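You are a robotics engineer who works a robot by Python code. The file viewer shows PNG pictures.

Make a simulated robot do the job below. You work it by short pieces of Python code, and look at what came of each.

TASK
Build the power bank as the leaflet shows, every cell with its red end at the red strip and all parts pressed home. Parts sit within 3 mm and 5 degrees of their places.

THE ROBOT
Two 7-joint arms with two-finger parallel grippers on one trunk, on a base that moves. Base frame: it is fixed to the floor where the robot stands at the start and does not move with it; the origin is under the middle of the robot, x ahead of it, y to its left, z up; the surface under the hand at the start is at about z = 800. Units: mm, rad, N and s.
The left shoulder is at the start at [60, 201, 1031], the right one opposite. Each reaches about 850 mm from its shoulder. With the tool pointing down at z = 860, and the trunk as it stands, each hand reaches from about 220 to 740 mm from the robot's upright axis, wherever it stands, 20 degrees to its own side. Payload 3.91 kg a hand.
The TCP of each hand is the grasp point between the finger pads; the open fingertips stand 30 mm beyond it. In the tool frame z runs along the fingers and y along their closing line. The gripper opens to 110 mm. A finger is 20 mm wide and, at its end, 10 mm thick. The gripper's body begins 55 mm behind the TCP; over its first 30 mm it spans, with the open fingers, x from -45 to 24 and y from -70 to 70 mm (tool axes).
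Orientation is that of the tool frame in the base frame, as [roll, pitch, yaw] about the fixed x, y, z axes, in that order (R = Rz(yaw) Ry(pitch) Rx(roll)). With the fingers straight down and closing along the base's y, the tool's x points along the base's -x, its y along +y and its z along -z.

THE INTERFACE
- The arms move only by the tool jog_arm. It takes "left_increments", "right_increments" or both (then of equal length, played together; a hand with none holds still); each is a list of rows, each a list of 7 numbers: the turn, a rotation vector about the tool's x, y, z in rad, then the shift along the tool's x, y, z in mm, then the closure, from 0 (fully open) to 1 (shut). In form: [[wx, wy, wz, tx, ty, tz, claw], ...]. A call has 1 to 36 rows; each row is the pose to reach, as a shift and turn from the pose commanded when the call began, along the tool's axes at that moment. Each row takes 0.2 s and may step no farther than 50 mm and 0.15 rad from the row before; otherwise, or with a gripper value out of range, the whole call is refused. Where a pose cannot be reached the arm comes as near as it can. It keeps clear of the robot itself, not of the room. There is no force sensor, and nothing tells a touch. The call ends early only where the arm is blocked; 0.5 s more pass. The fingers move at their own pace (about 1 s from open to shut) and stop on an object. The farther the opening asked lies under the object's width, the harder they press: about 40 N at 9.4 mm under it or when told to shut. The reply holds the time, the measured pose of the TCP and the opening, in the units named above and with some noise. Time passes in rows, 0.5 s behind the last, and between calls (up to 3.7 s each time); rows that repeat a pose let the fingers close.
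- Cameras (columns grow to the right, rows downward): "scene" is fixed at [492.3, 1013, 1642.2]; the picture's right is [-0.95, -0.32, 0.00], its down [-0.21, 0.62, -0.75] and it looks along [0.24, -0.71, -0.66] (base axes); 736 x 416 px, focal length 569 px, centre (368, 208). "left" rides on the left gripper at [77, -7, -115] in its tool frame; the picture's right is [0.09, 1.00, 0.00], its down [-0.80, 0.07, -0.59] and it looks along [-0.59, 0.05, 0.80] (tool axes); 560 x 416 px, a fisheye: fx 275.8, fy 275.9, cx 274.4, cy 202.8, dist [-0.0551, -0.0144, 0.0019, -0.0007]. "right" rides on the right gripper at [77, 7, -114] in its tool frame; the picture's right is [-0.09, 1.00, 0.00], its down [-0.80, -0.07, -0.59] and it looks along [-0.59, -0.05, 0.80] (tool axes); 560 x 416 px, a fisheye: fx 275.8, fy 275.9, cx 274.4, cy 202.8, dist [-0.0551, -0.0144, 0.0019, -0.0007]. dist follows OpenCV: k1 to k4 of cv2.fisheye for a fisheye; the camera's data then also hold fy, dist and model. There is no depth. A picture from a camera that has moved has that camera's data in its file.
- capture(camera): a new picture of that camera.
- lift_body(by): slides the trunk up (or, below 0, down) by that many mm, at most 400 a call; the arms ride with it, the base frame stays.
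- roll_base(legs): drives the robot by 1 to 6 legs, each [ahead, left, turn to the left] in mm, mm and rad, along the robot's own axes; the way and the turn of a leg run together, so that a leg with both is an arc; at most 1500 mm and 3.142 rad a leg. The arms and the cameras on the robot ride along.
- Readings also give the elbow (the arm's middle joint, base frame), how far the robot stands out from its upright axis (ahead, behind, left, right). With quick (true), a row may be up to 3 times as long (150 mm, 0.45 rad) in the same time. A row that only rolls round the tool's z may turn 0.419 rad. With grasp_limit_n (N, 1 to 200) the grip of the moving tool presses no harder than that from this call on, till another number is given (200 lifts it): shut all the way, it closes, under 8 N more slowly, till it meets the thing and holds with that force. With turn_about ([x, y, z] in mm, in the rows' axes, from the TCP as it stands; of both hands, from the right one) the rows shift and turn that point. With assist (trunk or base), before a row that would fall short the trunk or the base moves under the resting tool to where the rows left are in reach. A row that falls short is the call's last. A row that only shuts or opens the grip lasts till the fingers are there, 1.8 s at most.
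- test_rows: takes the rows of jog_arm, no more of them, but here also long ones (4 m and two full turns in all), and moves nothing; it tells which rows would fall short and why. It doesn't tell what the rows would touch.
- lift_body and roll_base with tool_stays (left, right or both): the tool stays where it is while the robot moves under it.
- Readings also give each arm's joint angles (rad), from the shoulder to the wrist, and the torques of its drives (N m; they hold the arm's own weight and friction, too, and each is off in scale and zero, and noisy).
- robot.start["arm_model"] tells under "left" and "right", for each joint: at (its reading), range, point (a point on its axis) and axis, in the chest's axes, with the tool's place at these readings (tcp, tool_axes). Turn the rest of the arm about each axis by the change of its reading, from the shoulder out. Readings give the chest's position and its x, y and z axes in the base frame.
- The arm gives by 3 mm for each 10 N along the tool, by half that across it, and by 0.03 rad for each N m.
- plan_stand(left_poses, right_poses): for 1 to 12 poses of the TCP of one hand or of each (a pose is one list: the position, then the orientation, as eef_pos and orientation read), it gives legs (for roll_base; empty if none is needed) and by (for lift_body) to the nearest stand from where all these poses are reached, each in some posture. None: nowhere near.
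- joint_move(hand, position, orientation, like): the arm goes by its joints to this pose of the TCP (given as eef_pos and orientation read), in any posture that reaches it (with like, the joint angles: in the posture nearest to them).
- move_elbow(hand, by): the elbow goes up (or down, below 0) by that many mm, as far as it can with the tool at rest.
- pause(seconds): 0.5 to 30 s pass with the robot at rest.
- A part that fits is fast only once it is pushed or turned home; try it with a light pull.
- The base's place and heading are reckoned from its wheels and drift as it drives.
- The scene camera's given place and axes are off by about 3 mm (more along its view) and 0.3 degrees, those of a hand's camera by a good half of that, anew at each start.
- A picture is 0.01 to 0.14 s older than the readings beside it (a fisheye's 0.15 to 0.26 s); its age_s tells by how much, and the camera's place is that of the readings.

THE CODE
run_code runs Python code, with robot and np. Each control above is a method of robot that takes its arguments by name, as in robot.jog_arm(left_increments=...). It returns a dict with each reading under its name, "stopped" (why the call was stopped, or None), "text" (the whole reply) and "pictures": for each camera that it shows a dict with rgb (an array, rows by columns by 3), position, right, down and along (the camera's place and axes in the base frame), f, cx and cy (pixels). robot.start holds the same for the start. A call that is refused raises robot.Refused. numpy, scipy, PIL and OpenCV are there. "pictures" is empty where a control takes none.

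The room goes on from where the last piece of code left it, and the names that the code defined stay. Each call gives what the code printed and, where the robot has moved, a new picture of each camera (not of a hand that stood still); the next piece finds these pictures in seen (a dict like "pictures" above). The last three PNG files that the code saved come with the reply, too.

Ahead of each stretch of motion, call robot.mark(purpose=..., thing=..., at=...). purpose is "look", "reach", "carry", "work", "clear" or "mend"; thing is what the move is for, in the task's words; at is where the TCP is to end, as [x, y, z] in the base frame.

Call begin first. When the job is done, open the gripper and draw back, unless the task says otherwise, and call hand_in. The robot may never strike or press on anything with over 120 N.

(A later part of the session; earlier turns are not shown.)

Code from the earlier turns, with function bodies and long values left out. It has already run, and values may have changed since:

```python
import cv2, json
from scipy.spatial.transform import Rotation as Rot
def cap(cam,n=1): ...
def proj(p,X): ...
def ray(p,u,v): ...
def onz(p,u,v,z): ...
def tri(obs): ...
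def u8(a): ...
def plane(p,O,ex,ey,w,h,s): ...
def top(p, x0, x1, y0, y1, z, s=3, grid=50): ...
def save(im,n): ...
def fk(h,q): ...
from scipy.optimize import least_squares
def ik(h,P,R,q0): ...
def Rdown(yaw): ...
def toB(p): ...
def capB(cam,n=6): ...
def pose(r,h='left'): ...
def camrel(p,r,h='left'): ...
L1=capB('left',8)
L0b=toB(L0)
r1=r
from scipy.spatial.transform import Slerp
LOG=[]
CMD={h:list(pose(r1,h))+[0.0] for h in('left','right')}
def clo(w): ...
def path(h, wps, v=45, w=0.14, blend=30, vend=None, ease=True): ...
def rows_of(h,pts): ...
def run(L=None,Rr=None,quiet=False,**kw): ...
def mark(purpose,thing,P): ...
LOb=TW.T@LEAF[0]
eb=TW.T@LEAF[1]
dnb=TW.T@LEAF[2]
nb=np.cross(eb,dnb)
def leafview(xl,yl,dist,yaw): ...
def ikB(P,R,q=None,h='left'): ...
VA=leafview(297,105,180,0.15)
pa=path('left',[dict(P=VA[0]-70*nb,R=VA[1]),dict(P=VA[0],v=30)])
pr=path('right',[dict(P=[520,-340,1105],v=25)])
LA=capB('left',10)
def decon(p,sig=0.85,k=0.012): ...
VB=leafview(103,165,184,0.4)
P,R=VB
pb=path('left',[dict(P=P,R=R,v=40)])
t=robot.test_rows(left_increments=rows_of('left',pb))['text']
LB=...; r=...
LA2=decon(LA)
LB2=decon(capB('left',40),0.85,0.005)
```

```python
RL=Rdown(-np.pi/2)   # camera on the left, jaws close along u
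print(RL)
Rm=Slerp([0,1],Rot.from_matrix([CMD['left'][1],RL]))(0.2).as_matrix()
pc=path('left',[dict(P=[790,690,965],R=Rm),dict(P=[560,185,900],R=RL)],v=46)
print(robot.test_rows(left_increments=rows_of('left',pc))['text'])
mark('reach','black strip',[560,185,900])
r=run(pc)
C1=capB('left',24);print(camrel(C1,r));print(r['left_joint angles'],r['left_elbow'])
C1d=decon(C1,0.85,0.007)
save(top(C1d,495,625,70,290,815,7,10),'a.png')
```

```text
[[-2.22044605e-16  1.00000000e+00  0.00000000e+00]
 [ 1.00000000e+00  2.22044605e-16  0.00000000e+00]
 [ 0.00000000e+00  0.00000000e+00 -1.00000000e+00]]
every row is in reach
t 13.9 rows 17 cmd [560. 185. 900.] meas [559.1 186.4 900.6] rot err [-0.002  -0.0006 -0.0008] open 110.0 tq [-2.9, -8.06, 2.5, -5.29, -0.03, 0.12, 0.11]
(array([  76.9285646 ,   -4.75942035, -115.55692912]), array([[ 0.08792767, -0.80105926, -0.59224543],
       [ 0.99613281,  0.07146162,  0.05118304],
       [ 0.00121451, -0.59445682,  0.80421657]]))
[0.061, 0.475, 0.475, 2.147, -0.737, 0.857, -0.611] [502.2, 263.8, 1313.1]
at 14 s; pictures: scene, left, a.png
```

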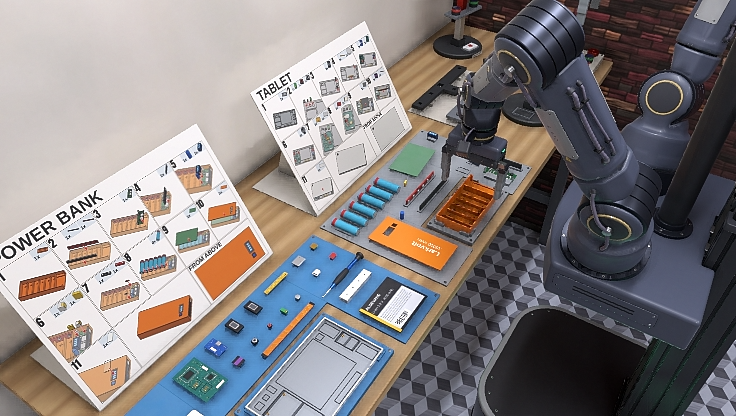

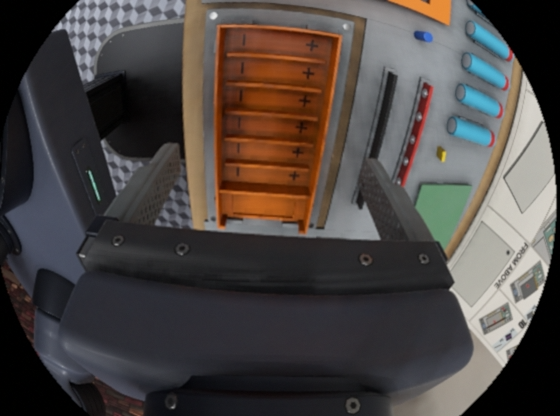

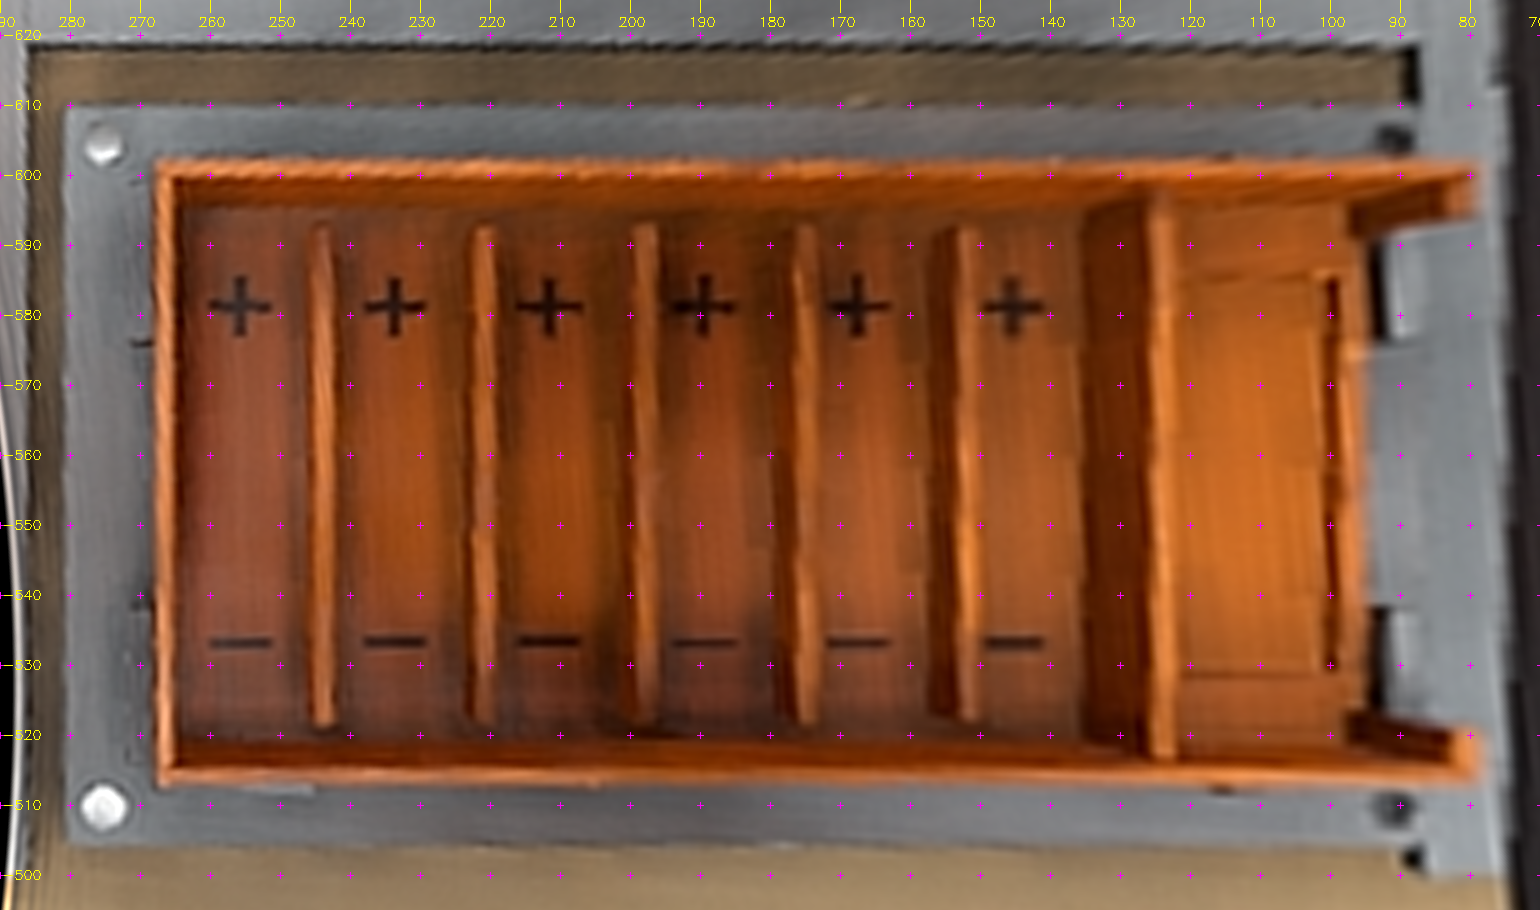

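```python
def look(p,C,wmm,hmm,s,up=None):
    # virtual pinhole view centred on C
    C=np.asarray(C,float);d=C-p['position'];d/=np.linalg.norm(d)
    if up is None: up=np.array([0,0,1.]) if abs(d[2])<0.95 else np.array([1.,0,0])
    ex=np.cross(d,up);ex/=np.linalg.norm(ex);ey=np.cross(d,ex)
    return plane(p,C-ex*wmm/2-ey*hmm/2,ex,ey,wmm,hmm,s)
save(top(C1d,620,800,90,320,803,6.5,10),'a.png')
save(cv2.resize(C1d['rgb'][0:245,150:520],None,fx=4.2,fy=4.2,interpolation=cv2.INTER_CUBIC),'b.png')
```

```text
at 14 s; pictures: a.png, b.png
```

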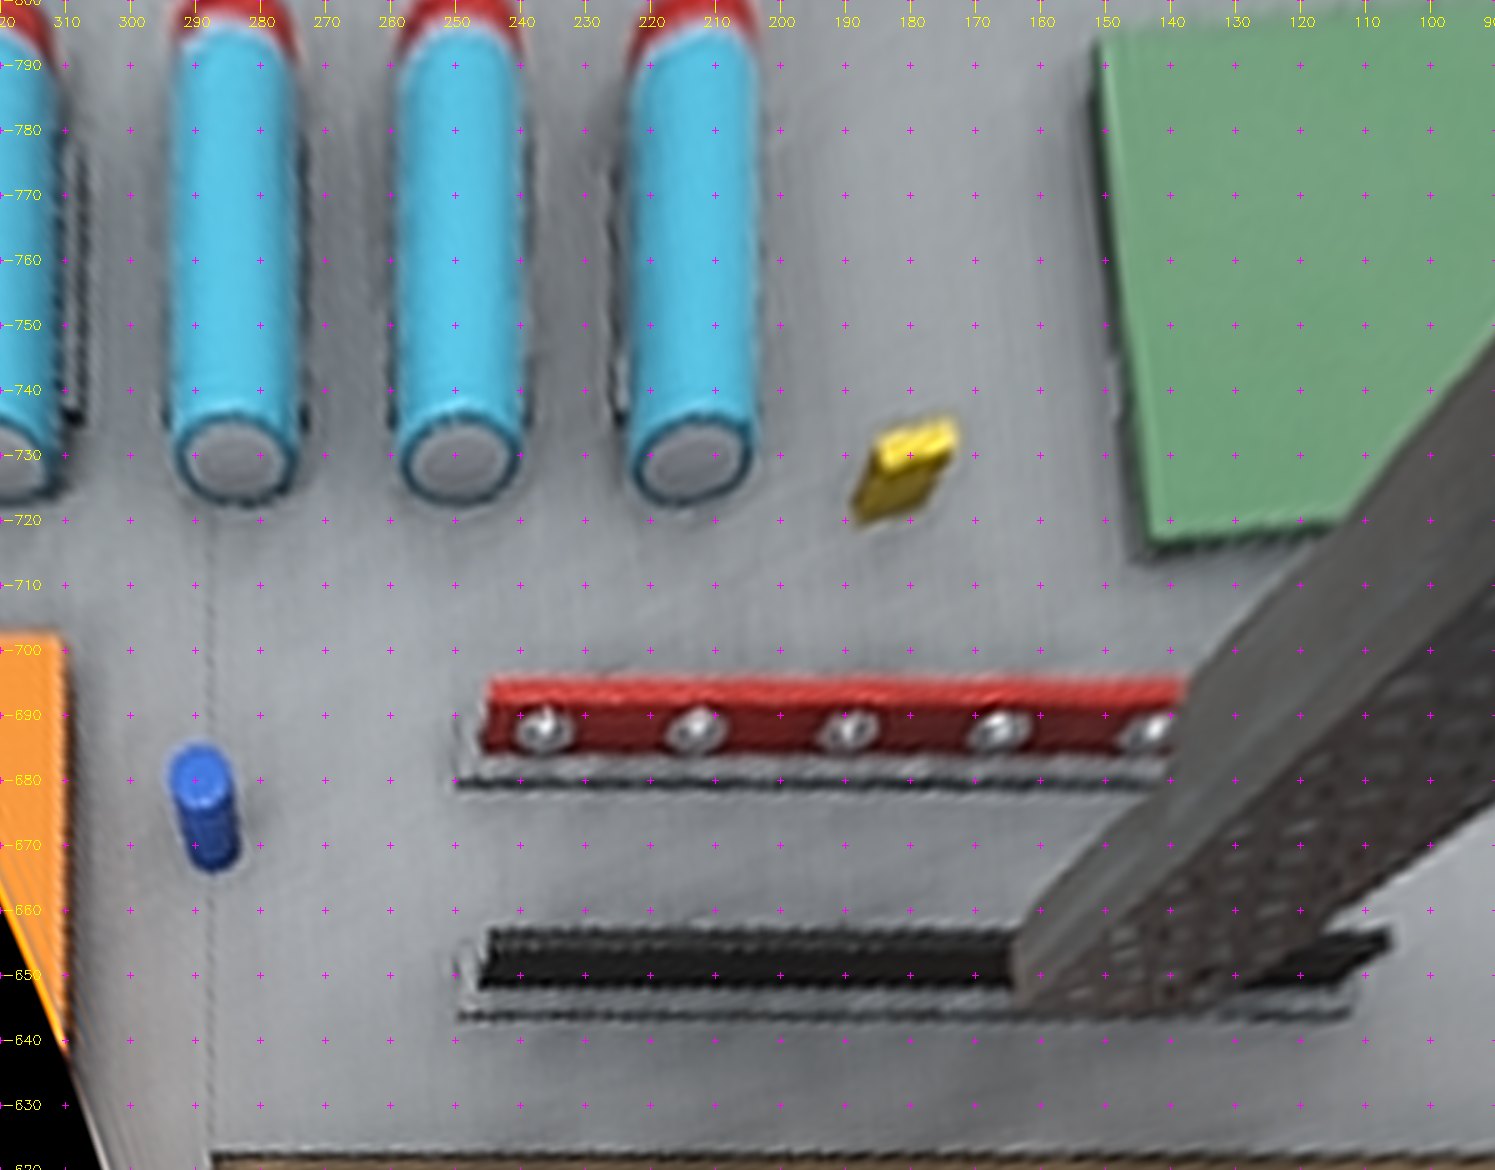

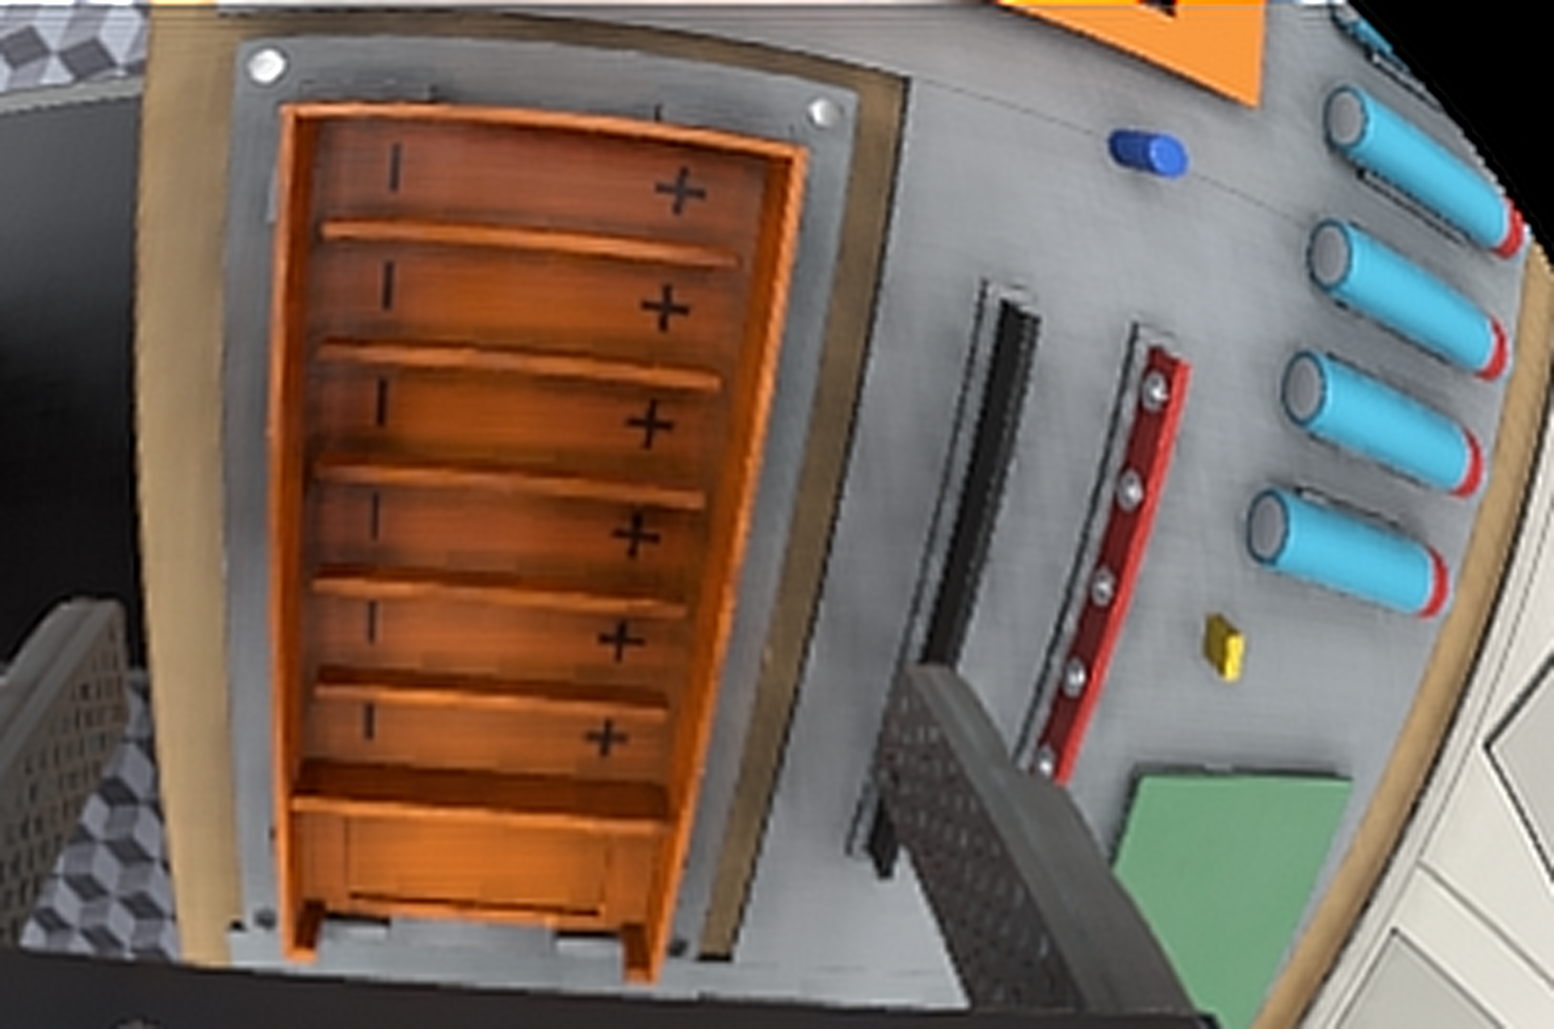

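```python
mark('reach','black strip',[648,180,882])
r=run(path('left',[dict(P=[648,180,882],c=clo(34),v=22)]))
C2=capB('left',24);print(camrel(C2,r))
C2d=decon(C2,0.85,0.007)
def raw(p,x0,x1,y0,y1,s): 
    gx,gy=np.meshgrid(x0+np.arange(int((x1-x0)*s))/s,y0+np.arange(int((y1-y0)*s))/s)
    return u8(cv2.remap(p['rgb'].astype(np.float32),gx.astype(np.float32),gy.astype(np.float32),cv2.INTER_CUBIC))
save(raw(C2d,70,450,0,245,4),'a.png')
save(top(C2d,495,625,70,290,815,7,10),'b.png')
save(top(C2d,620,800,90,320,803,6.5,10),'c.png')
```

```text
t 15.6 rows 6 cmd [648. 180. 882.] meas [645.7 178.6 882.6] rot err [ 0.001   0.0056 -0.0008] open 34.1 tq [-4.66, -11.44, 3.4, -6.19, -0.01, 0.26, 0.08]
(array([  78.91982191,   -5.89625161, -114.68995565]), array([[ 8.80168003e-02, -8.01476635e-01, -5.91446137e-01],
       [ 9.96127838e-01,  7.12535710e-02,  5.18154014e-02],
       [ 7.17062259e-04, -5.93709553e-01,  8.04731757e-01]]))
at 16 s; pictures: scene, left, a.png, b.png, c.png
```

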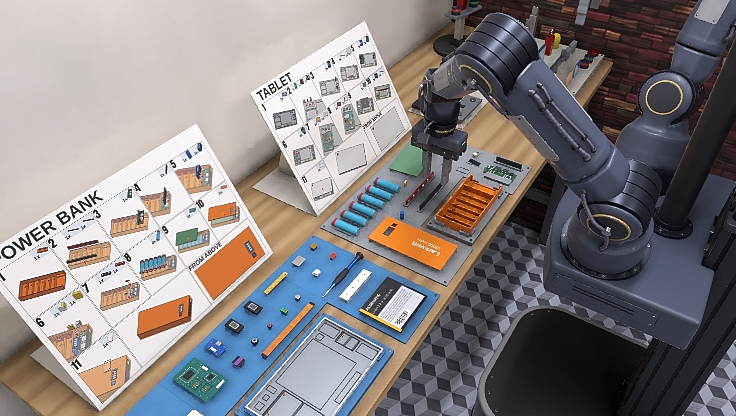

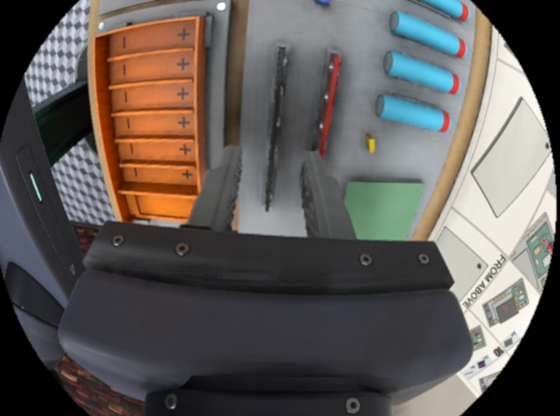

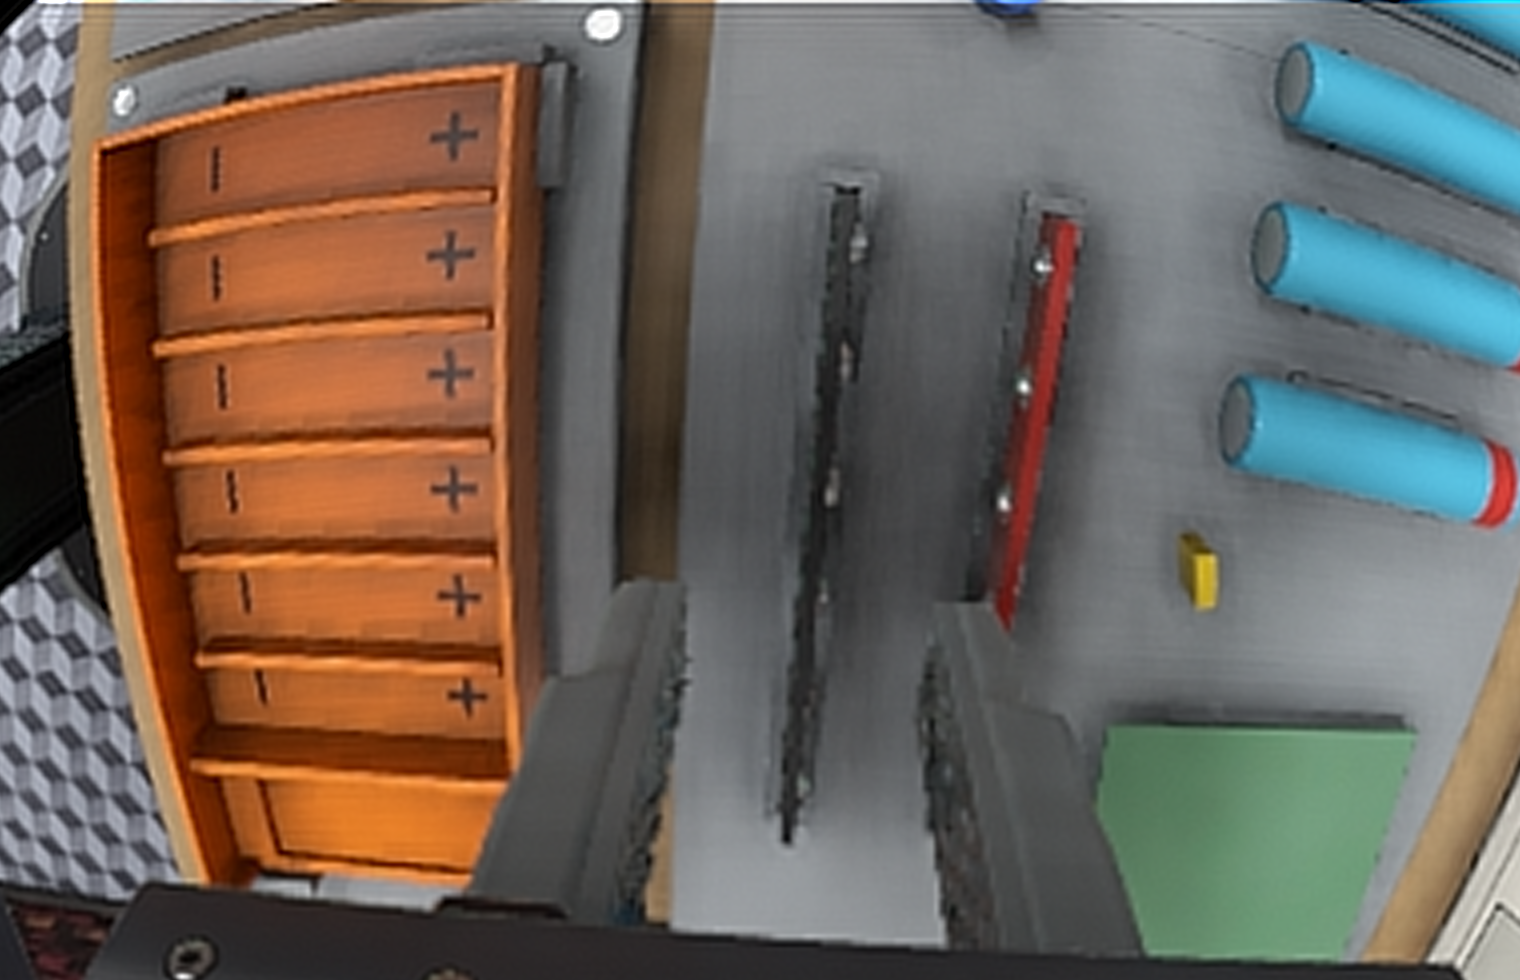

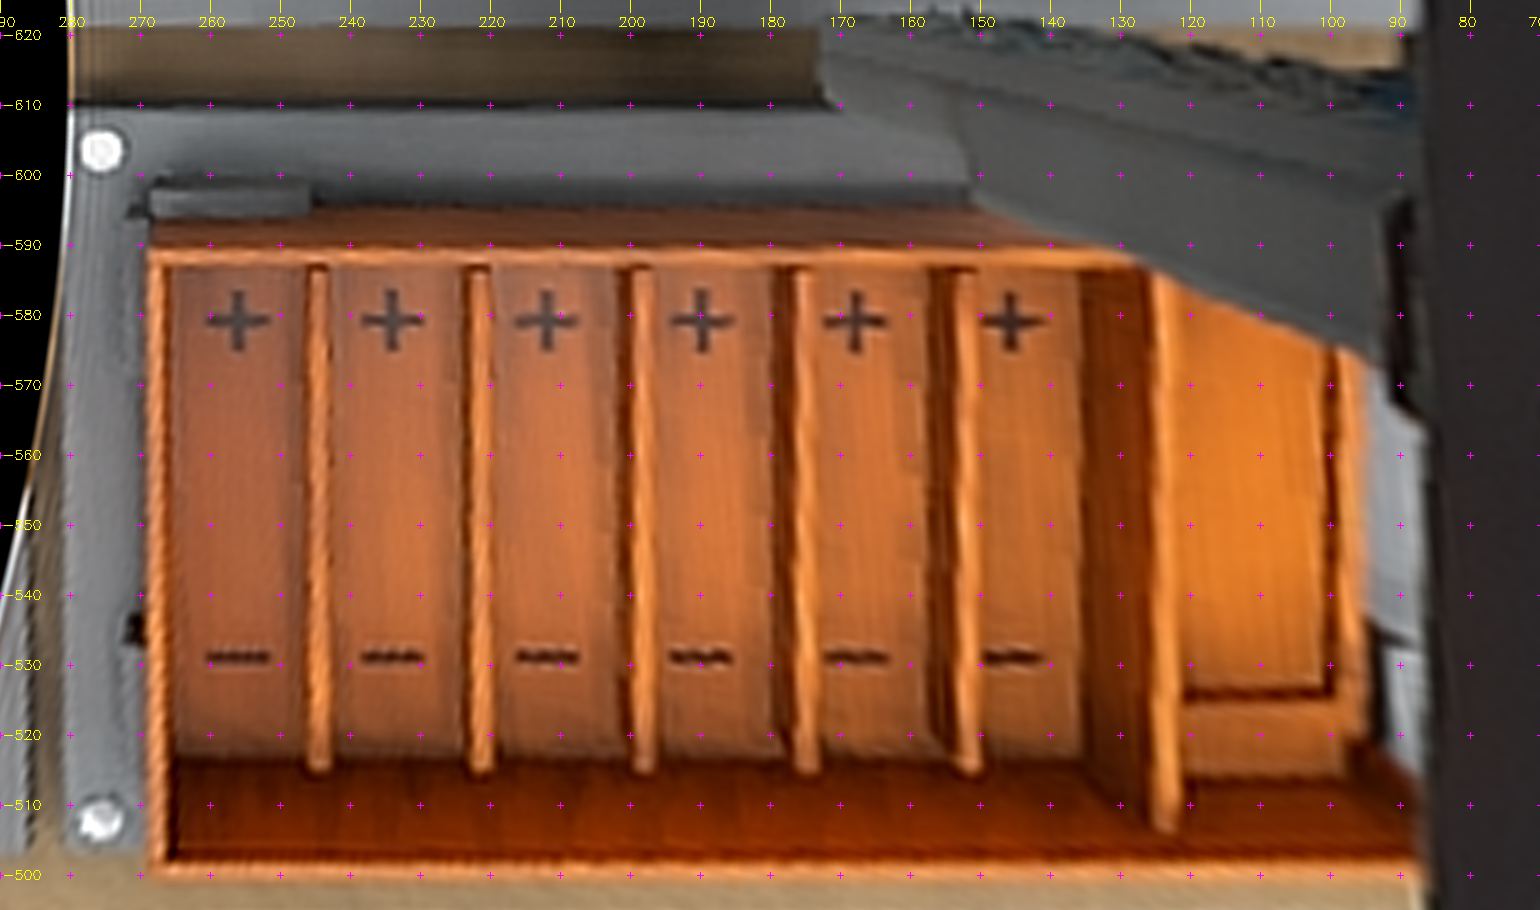

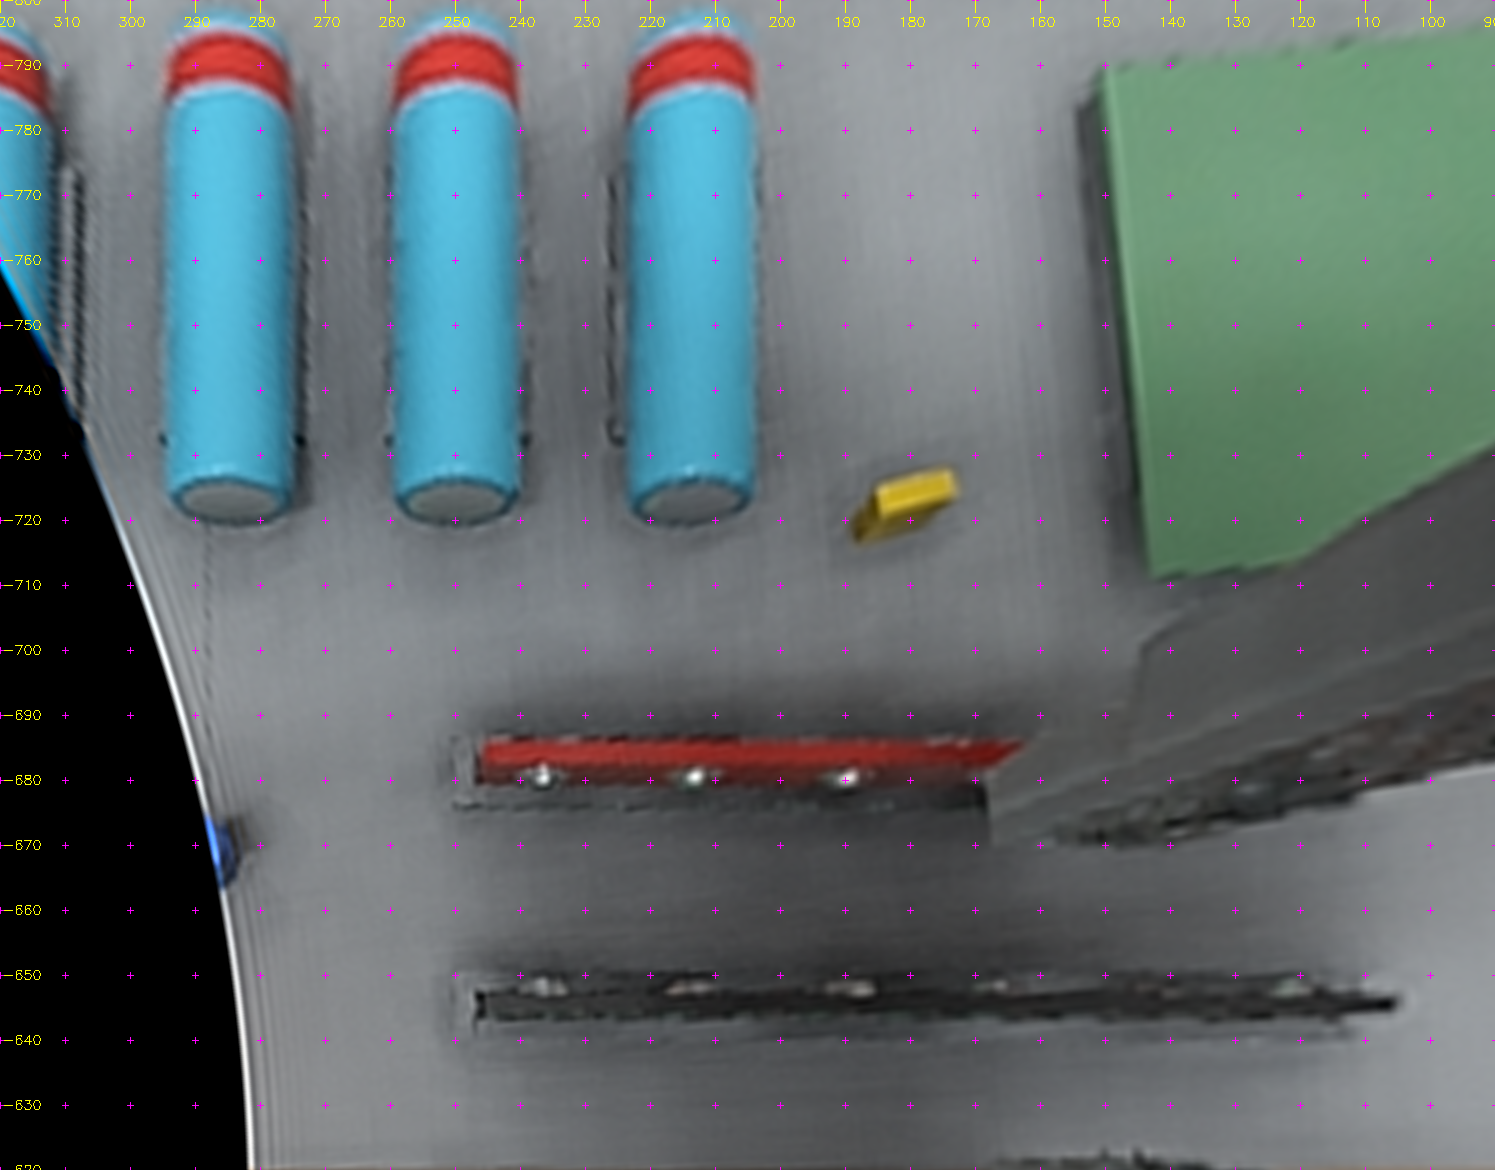

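```python
from scipy.ndimage import gaussian_filter, map_coordinates
def samp(p,X,ch=None):
    uv=proj(p,X);im=p['rgb']
    out=np.stack([map_coordinates(im[...,c],[uv[...,1],uv[...,0]],order=3,mode='nearest') for c in range(3)],-1)
    return out if ch is None else out@np.array(ch,float)
def blob(p,X,ru,rv,ch,kind):
    # fit a gaussian blob/cross on plane z=X[2]
    X=np.array(X,float)
    for it in range(2):
        gu,gv=np.meshgrid(np.arange(-ru,ru+.01,.25),np.arange(-rv,rv+.01,.25),indexing='ij')
        I=samp(p,X+np.stack([gu,gv,0*gu],-1),ch)
        from scipy.special import erf
        def box(x,h,s): return .5*(erf((x+h)/s)-erf((x-h)/s))
        def model(a):
            x=gu-a[0];y=gv-a[1];s=abs(a[2])
            if kind=='+': m=box(x,.6,s)*box(y,4.2,s)+box(x,4,s)*box(y,.6,s)-box(x,.6,s)*box(y,.6,s)
            elif kind=='-': m=box(x,.6,s)*box(y,4.2,s)
            else: m=.5*(1-erf((np.hypot(x,y)-kind)/s))
            A=np.stack([m,1+0*m,gu,gv,gv**2],-1).reshape(-1,5);c=np.linalg.lstsq(A,I.ravel(),rcond=None)[0]
            return A@c-I.ravel()
        best=min(([a,b,1.] for a in(-2,-1,0,1,2) for b in(-2,-1,0,1,2)),key=lambda a:(model(a)**2).sum())
        s=least_squares(model,best);X[:2]+=s.x[:2]
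    return X
marks={}
views={'L1':L1,'C1':C1,'C2':C2}
for nm,p in views.items():
    for i in range(6):
        for k,u in(('+',580.5),('-',533.7)):
            X=blob(p,[u,255.9-21.6*i-(2.5 if nm=='L1' else 0),819],5.5 if k=='+' else 3.5,6,[1,0,0],k);marks[nm,k,i]=proj(p,X)
            print(nm,k,i,np.round(X[:2],2),end=' | ')
        print()
for i in range(6):
    for k in'+-':
        X,res=tri([(views[n],*marks[n,k,i]) for n in('C1','C2')]);X3,res3=tri([(views[n],*marks[n,k,i]) for n in views]);print(k,i,np.round(X,2),res,np.round(X3,2),res3)
```

```text
L1 + 0 [581.24 251.02] | L1 - 0 [533.98 251.38] | 
L1 + 1 [581.42 229.31] | L1 - 1 [533.99 229.51] | 
L1 + 2 [581.38 207.22] | L1 - 2 [534.01 207.6 ] | 
L1 + 3 [581.3 185.5] | L1 - 3 [534.01 185.4 ] | 
L1 + 4 [581.28 163.69] | L1 - 4 [533.79 164.52] | 
L1 + 5 [581.28 141.61] | L1 - 5 [533.69 142.05] | 
C1 + 0 [580.82 255.88] | C1 - 0 [533.6  255.73] | 
C1 + 1 [580.7  234.26] | C1 - 1 [533.8  234.21] | 
C1 + 2 [580.74 212.59] | C1 - 2 [533.93 212.76] | 
C1 + 3 [580.66 191.26] | C1 - 3 [533.51 191.55] | 
C1 + 4 [580.51 170.41] | C1 - 4 [533.53 169.67] | 
C1 + 5 [580.57 147.98] | C1 - 5 [533.58 147.88] | 
C2 + 0 [580.55 256.05] | C2 - 0 [533.55 256.09] | 
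C2 + 1 [580.57 234.56] | C2 - 1 [533.57 234.43] | 
C2 + 2 [580.44 212.9 ] | C2 - 2 [533.58 212.9 ] | 
C2 + 3 [580.46 191.26] | C2 - 3 [533.56 191.44] | 
C2 + 4 [580.44 169.85] | C2 - 4 [533.52 170.02] | 
C2 + 5 [580.39 148.28] | C2 - 5 [533.5  148.16] | 
+ 0 [580.74 255.98 819.51] [array([-0.02, -0.1 ]), array([0.02, 0.11])] [580.76 254.47 815.54] [array([ 2.03, -0.14]), array([-0.93,  1.51]), array([1.81, 1.94])]
- 0 [533.6  255.91 819.08] [array([ 0.01, -0.24]), array([-0.  ,  0.23])] [533.08 254.54 816.15] [array([ 1.92, -0.14]), array([-0.41,  1.37]), array([1.32, 1.62])]
+ 1 [580.65 234.44 819.2 ] [array([-0.01, -0.19]), array([0.01, 0.2 ])] [580.73 232.47 814.5 ] [array([ 1.93, -0.38]), array([-0.95,  1.32]), array([2.24, 1.93])]
- 1 [533.83 234.38 819.43] [array([-0.01, -0.14]), array([0.01, 0.13])] [532.97 232.54 815.4 ] [array([ 1.92, -0.24]), array([-0.72,  1.43]), array([1.73, 1.53])]
+ 2 [580.64 212.89 819.55] [array([-0.01, -0.2 ]), array([0.02, 0.21])] [580.64 210.11 813.72] [array([ 1.91, -0.49]), array([-1.24,  1.26]), array([2.63, 1.91])]
- 2 [533.98 212.99 819.64] [array([-0.02, -0.09]), array([0.02, 0.08])] [532.82 210.44 814.61] [array([ 1.93, -0.37]), array([-0.94,  1.44]), array([2.09, 1.48])]
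+ 3 [580.59 191.38 819.31] [array([-0.03, -0.  ]), array([ 0.03, -0.  ])] [580.56 187.84 812.98] [array([ 1.73, -0.57]), array([-1.34,  1.29]), array([2.74, 1.51])]
- 3 [533.47 191.42 818.79] [array([-0.03,  0.06]), array([ 0.03, -0.07])] [532.32 188.06 813.24] [array([ 2.  , -0.68]), array([-0.79,  1.59]), array([2.44, 1.36])]
+ 4 [580.5  170.15 819.04] [array([-0.05,  0.31]), array([ 0.05, -0.34])] [580.46 165.57 812.  ] [array([ 1.67, -0.7 ]), array([-1.42,  1.54]), array([2.93, 1.08])]
- 4 [533.51 169.85 819.  ] [array([-0.02, -0.2 ]), array([0.02, 0.19])] [532.36 166.31 813.83] [array([ 1.55, -0.62]), array([-0.79,  0.95]), array([2.13, 1.3 ])]
+ 5 [580.49 148.28 819.25] [array([-0.03, -0.16]), array([0.03, 0.16])] [580.43 142.89 812.1 ] [array([ 1.49, -0.75]), array([-1.36,  0.94]), array([2.84, 1.39])]
- 5 [533.57 148.1  819.12] [array([-0.02, -0.15]), array([0.02, 0.14])] [532.16 143.46 813.17] [array([ 1.52, -0.69]), array([-0.94,  0.94]), array([2.3 , 1.22])]
at 16 s; pictures: none, as the robot has not moved
```

```python
for a,b,rr in LOG: print(rr['robot x, y, heading'],rr['chest position'],rr['chest axes'][2])
rel=[camrel(p,rr) for p,rr in[(L0b,robot.start),(L1,r1),(LA,LOG[0][2]),(LB,LOG[1][2]),(C1,LOG[2][2]),(C2,LOG[3][2])]]
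MT=np.array([77.,-7,-115]);MR=Rot.from_matrix([x[1] for x in rel]).mean().as_matrix();print(np.mean([x[0] for x in rel],0),MR.T)
def camR(p):
    U,_,Vt=np.linalg.svd(np.stack([p['right'],p['down'],p['along']],1));return U@Vt
def tcp(p):
    R=camR(p)@MR.T;return p['position']-R@MT,R
def toolcam(p):
    q=dict(p);q['position']=MT.copy();q['right'],q['down'],q['along']=MR.T;return q
def ruled(im,a0,b0,s,da,db,step=5):
    # a along columns starting at a0 with sign da, b along rows
    im=im.copy();H_,W_=im.shape[:2]
    As=[a for a in range(-2000,2000,step) if 0<=(a-a0)*da*s<W_];Bs=[b for b in range(-2000,2000,step) if 0<=(b-b0)*db*s<H_]
    for a in As:
        c=int(round((a-a0)*da*s));cv2.putText(im,str(a),(c-10,12),0,.4,(255,255,0),1)
        for b in Bs: cv2.drawMarker(im,(c,int(round((b-b0)*db*s))),(255,0,255),0,5,1)
    for b in Bs: cv2.putText(im,str(b),(2,int((b-b0)*db*s)+4),0,.4,(255,255,0),1)
    return im
def toolview(p,z,y0=-75,y1=75,x0=-20,x1=25,s=10,gain=1.):
    q=toolcam(p);q['rgb']=q['rgb']*gain
    return ruled(plane(q,[x1,y0,z],[0,1,0],[-1,0,0],y1-y0,x1-x0,s),y0,x1,s,1,-1)
save(np.vstack([toolview(x,30,gain=1.3) for x in(decon(LA),C1d,C2d)]),'a.png')
```

```text
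[216.0, 18.2, -0.259] [218.3, 14.7, 1031.2] [0.0015, 0.0, 1.0]
[216.0, 18.2, -0.259] [218.4, 15.0, 1031.2] [0.0016, 0.0003, 1.0]
[216.0, 18.2, -0.259] [218.7, 14.1, 1031.1] [0.001, -0.0007, 1.0]
[216.0, 18.2, -0.259] [218.9, 14.0, 1031.1] [0.0013, -0.0008, 1.0]
[  77.00536614   -6.11272185 -115.05610237] [[ 8.81025743e-02  9.96111237e-01  5.82287213e-04]
 [-8.01435301e-01  7.12312912e-02 -5.93824521e-01]
 [-5.91556755e-01  5.18508034e-02  8.04594370e-01]]
at 16 s; pictures: a.png
```

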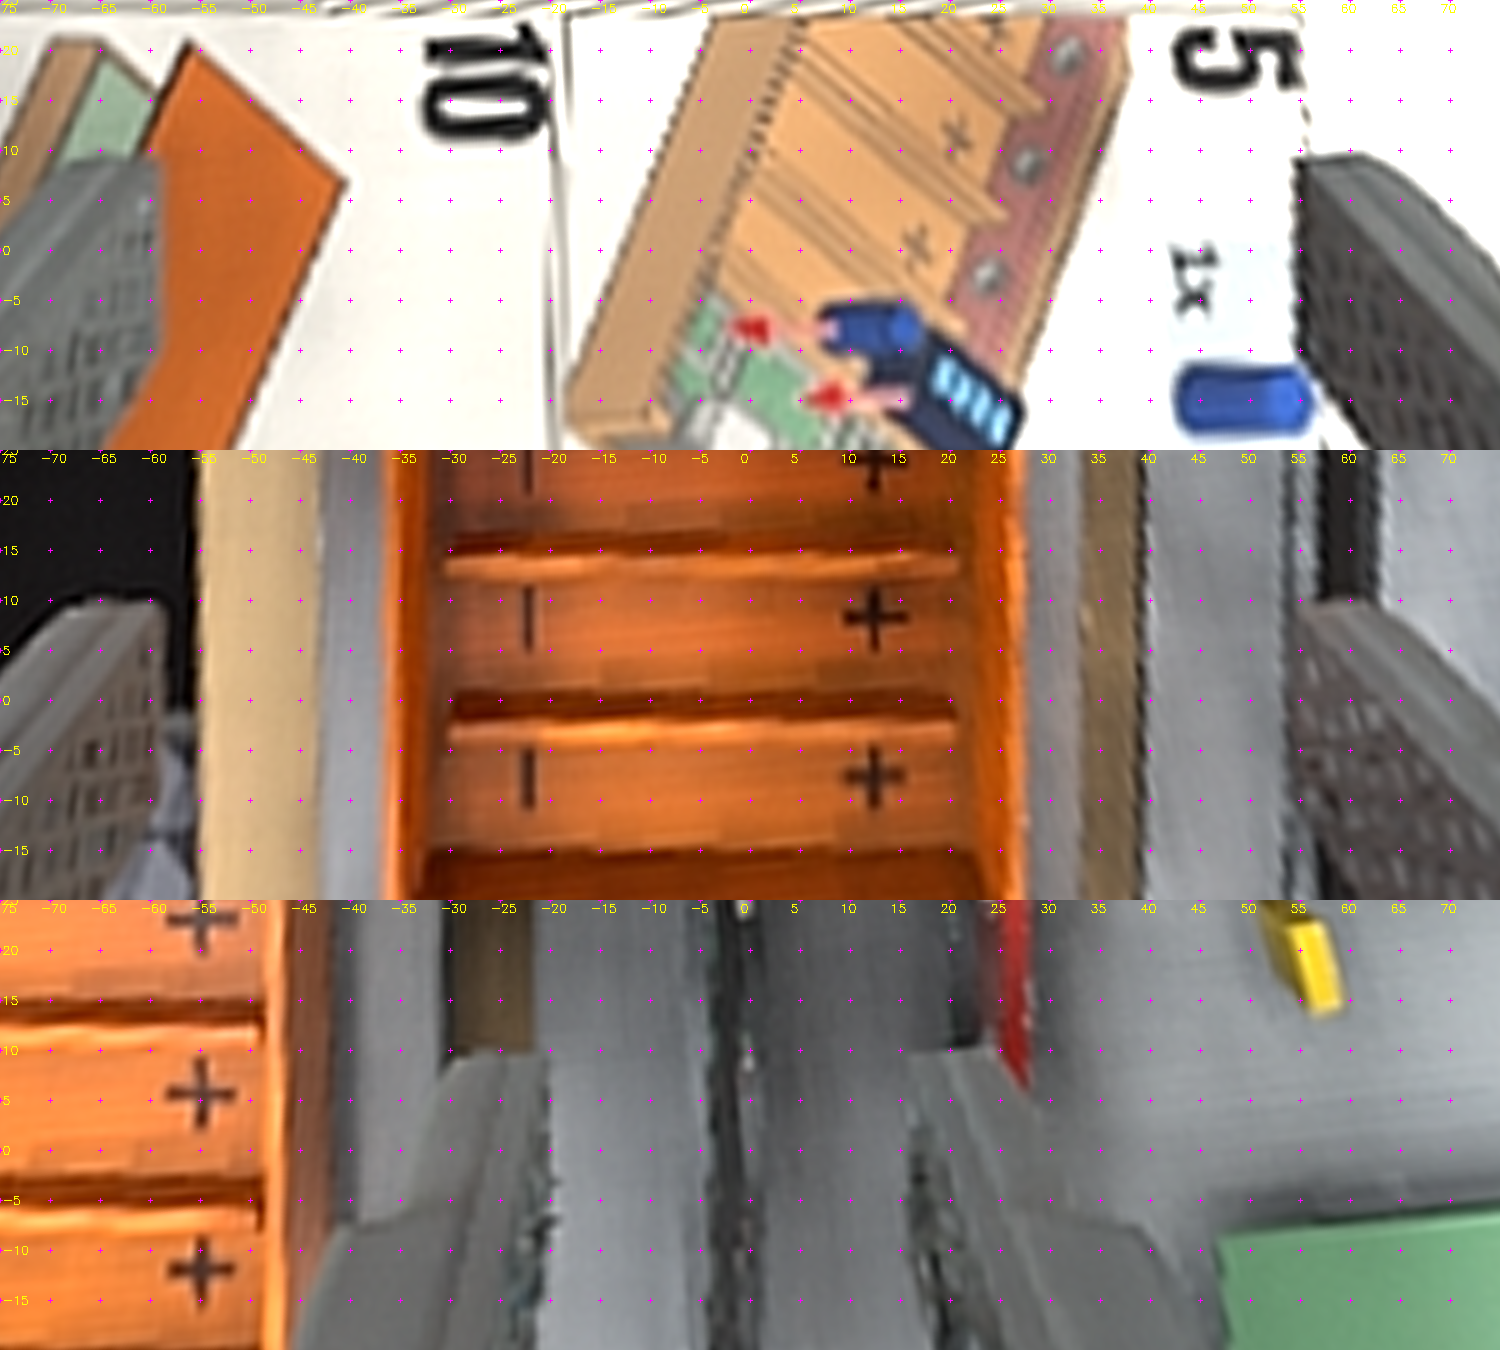

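```python
L1d=decon(L1,0.85,0.02)
save(top(L1d,495,625,70,290,815,7,10),'a.png')
def circ(p,X,r,ch=[.33,.33,.33]): return blob(p,X,r+1.6,r+1.6,ch,r)
obs={}
for k,v in marks.items(): obs[k[0],k[1]+str(k[2])]=v
for nm,p,pts in[('C1',C1,{'sA':(604.3,275.3,815),'sB':(509.7,275.2,815),'sC':(605,90.7,815),'sD':(509.5,91,815)}),
 ('C2',C2,{'sA':(603.5,275.6,815),'sB':(507.6,275.6,815)}),
 ('L1',L1,{'sA':(604,271.5,815),'sB':(510,271.5,815),'sC':(604,87,815),'sD':(510,87,815)})]:
    for k,X in pts.items():
        Y=circ(p,X,2.6);obs[nm,k]=proj(p,Y);print(nm,k,np.round(Y,2))
for nm,p,X in[('C1',C1,(680.7,289.4,803)),('L1',L1,(674.5,287,803))]:
    X=onz(p,*proj(p,X),826);Y=blob(p,X,5.5,5.5,[0,.5,.5],4);obs[nm,'btn']=proj(p,Y);print(nm,np.round(Y,2))
for nm,p,X in[('C1',C1,(731.7,179,803)),('C2',C2,(724,179,803)),('L1',L1,(725.5,179.5,803))]:
    X=onz(p,*proj(p,X),820);gu,gv=np.meshgrid(np.arange(-6,6.1,.25),np.arange(-9,9.1,.25),indexing='ij')
    I=samp(p,X+np.stack([gu,gv,0*gu],-1));m=np.clip(I[...,0]-I[...,2]-0.6*(I[...,0]-I[...,2]).max(),0,None)
    Y=X+[(m*gu).sum()/m.sum(),(m*gv).sum()/m.sum(),0];obs[nm,'fuse']=proj(p,Y);print(nm,np.round(Y,2))
def pert(p,dm,dp):
    # dm: mount error in tool frame (t, rotvec); dp: pose error in bench frame
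    P,R=tcp(p);R=Rot.from_rotvec(dp[3:]).as_matrix()@R;P=P+dp[:3]
    q=dict(p);q['position']=P+R@(MT+dm[:3]);q['right'],q['down'],q['along']=(R@Rot.from_rotvec(dm[3:]).as_matrix()@MR).T;return q
def BA(views,obs,sp=0.7,sr=0.001,fing=True,verbose=True):
    vn=list(views);pn=sorted({k[1] for k in obs if sum(1 for j in obs if j[1]==k[1])>1})
    X0=np.array([tri([(views[v],*obs[v,k]) for v in vn if (v,k) in obs])[0] for k in pn])
    idx={v:[i for i,k in enumerate(pn) if (v,k) in obs] for v in vn};ob={v:np.array([obs[v,pn[i]] for i in idx[v]]) for v in vn}
    def f(a):
        dm=a[:6]*[1,1,1,.001,.001,.001];dp=a[6:6+6*len(vn)].reshape(-1,6)*[1,1,1,.001,.001,.001];X=a[6+6*len(vn):].reshape(-1,3)
        out=[dm[:3]/1.5,dm[3:]/0.0026]
        for i,v in enumerate(vn):
            out+=[dp[i,:3]/sp,dp[i,3:]/sr,((proj(pert(views[v],dm,dp[i]),X[idx[v]])-ob[v])/0.2).ravel()]
        if fing:
            t=MT+dm[:3]+Rot.from_rotvec(dm[3:]).apply(np.array([0.3,-2.1,28.8])-MT);out.append((t-[0,0,30])/[.5,.2,1.])
        return np.concatenate(out)
    s=least_squares(f,np.r_[np.zeros(6+6*len(vn)),X0.ravel()],loss='soft_l1');a=s.x
    if verbose:
        print('cost',round(s.cost,1),'mount',np.round(a[:6],2))
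        for i,v in enumerate(vn):print(v,np.round(a[6+6*i:12+6*i],2))
    return a[:6]*[1,1,1,.001,.001,.001],{v:a[6+6*i:12+6*i]*[1,1,1,.001,.001,.001] for i,v in enumerate(vn)},dict(zip(pn,a[6+6*len(vn):].reshape(-1,3)))
for sp,sr in[(0.05,0.0001),(0.7,0.001)]:
    dm,dp,X=BA(views,obs,sp,sr)
    print({k:np.round(v,1).tolist() for k,v in X.items()}, (X['+0']-X['+5'])/5,X['+2']-X['-2'])
```

```text
C1 sA [603.71 275.31 815.  ]
C1 sB [509.95 275.08 815.  ]
C1 sC [604.95  90.69 815.  ]
C1 sD [509.44  90.64 815.  ]
C2 sA [603.53 275.53 815.  ]
C2 sB [507.44 275.91 815.  ]
L1 sA [604.02 271.16 815.  ]
L1 sB [510.11 271.15 815.  ]
L1 sC [603.94  87.16 815.  ]
L1 sD [509.98  86.81 815.  ]
C1 [666.71 285.45 826.  ]
L1 [661.89 276.9  826.  ]
C1 [716.74 186.15 820.  ]
C2 [716.65 186.54 820.  ]
L1 [717.8  180.29 820.  ]
cost 56.2 mount [-2.43  1.85  0.74 -2.99  0.8  -2.45]
L1 [-0.    0.01 -0.01  0.01  0.    0.01]
C1 [-0.04  0.01 -0.    0.    0.02 -0.01]
C2 [ 0.05 -0.02  0.01 -0.   -0.01  0.01]
{'+0': [583.2, 253.7, 818.8], '+1': [583.2, 232.2, 818.5], '+2': [583.2, 210.5, 818.6], '+3': [583.2, 188.9, 818.3], '+4': [583.2, 167.5, 818.0], '+5': [583.2, 145.6, 818.0], '-0': [536.0, 253.5, 818.1], '-1': [536.3, 232.0, 818.4], '-2': [536.4, 210.5, 818.4], '-3': [536.0, 188.8, 817.4], '-4': [536.1, 167.4, 817.8], '-5': [536.0, 145.2, 817.4], 'btn': [658.8, 281.3, 842.7], 'fuse': [719.6, 184.1, 819.0], 'sA': [606.0, 273.2, 814.7], 'sB': [513.2, 272.7, 818.5], 'sC': [606.8, 91.3, 817.5], 'sD': [512.8, 90.3, 816.4]} [-5.55483991e-03  2.16077085e+01  1.59865544e-01] [4.67898395e+01 4.77162740e-03 1.77259825e-01]
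cost 42.8 mount [-0.46  2.07  0.93 -0.33 -1.32 -0.11]
L1 [ 0.04  1.35  0.01  0.25 -0.25  0.31]
C1 [-0.66 -0.21  0.08 -0.01  0.46 -0.49]
C2 [ 0.56 -0.52 -0.09  0.04 -0.19  0.12]
{'+0': [582.6, 254.8, 816.0], '+1': [582.5, 233.0, 815.8], '+2': [582.5, 211.1, 815.9], '+3': [582.4, 189.2, 815.7], '+4': [582.4, 167.4, 815.4], '+5': [582.3, 145.3, 815.4], '-0': [534.8, 254.8, 815.7], '-1': [535.0, 233.0, 816.0], '-2': [535.1, 211.2, 816.0], '-3': [534.6, 189.2, 815.2], '-4': [534.8, 167.6, 815.7], '-5': [534.7, 145.3, 815.5], 'btn': [657.8, 282.4, 842.5], 'fuse': [720.6, 184.0, 816.1], 'sA': [605.8, 274.5, 811.7], 'sB': [511.8, 274.2, 816.1], 'sC': [605.7, 91.4, 816.4], 'sD': [511.2, 90.8, 815.7]} [ 0.04785689 21.90360159  0.11240699] [47.35798232 -0.14852481 -0.12236964]
at 16 s; pictures: a.png
```

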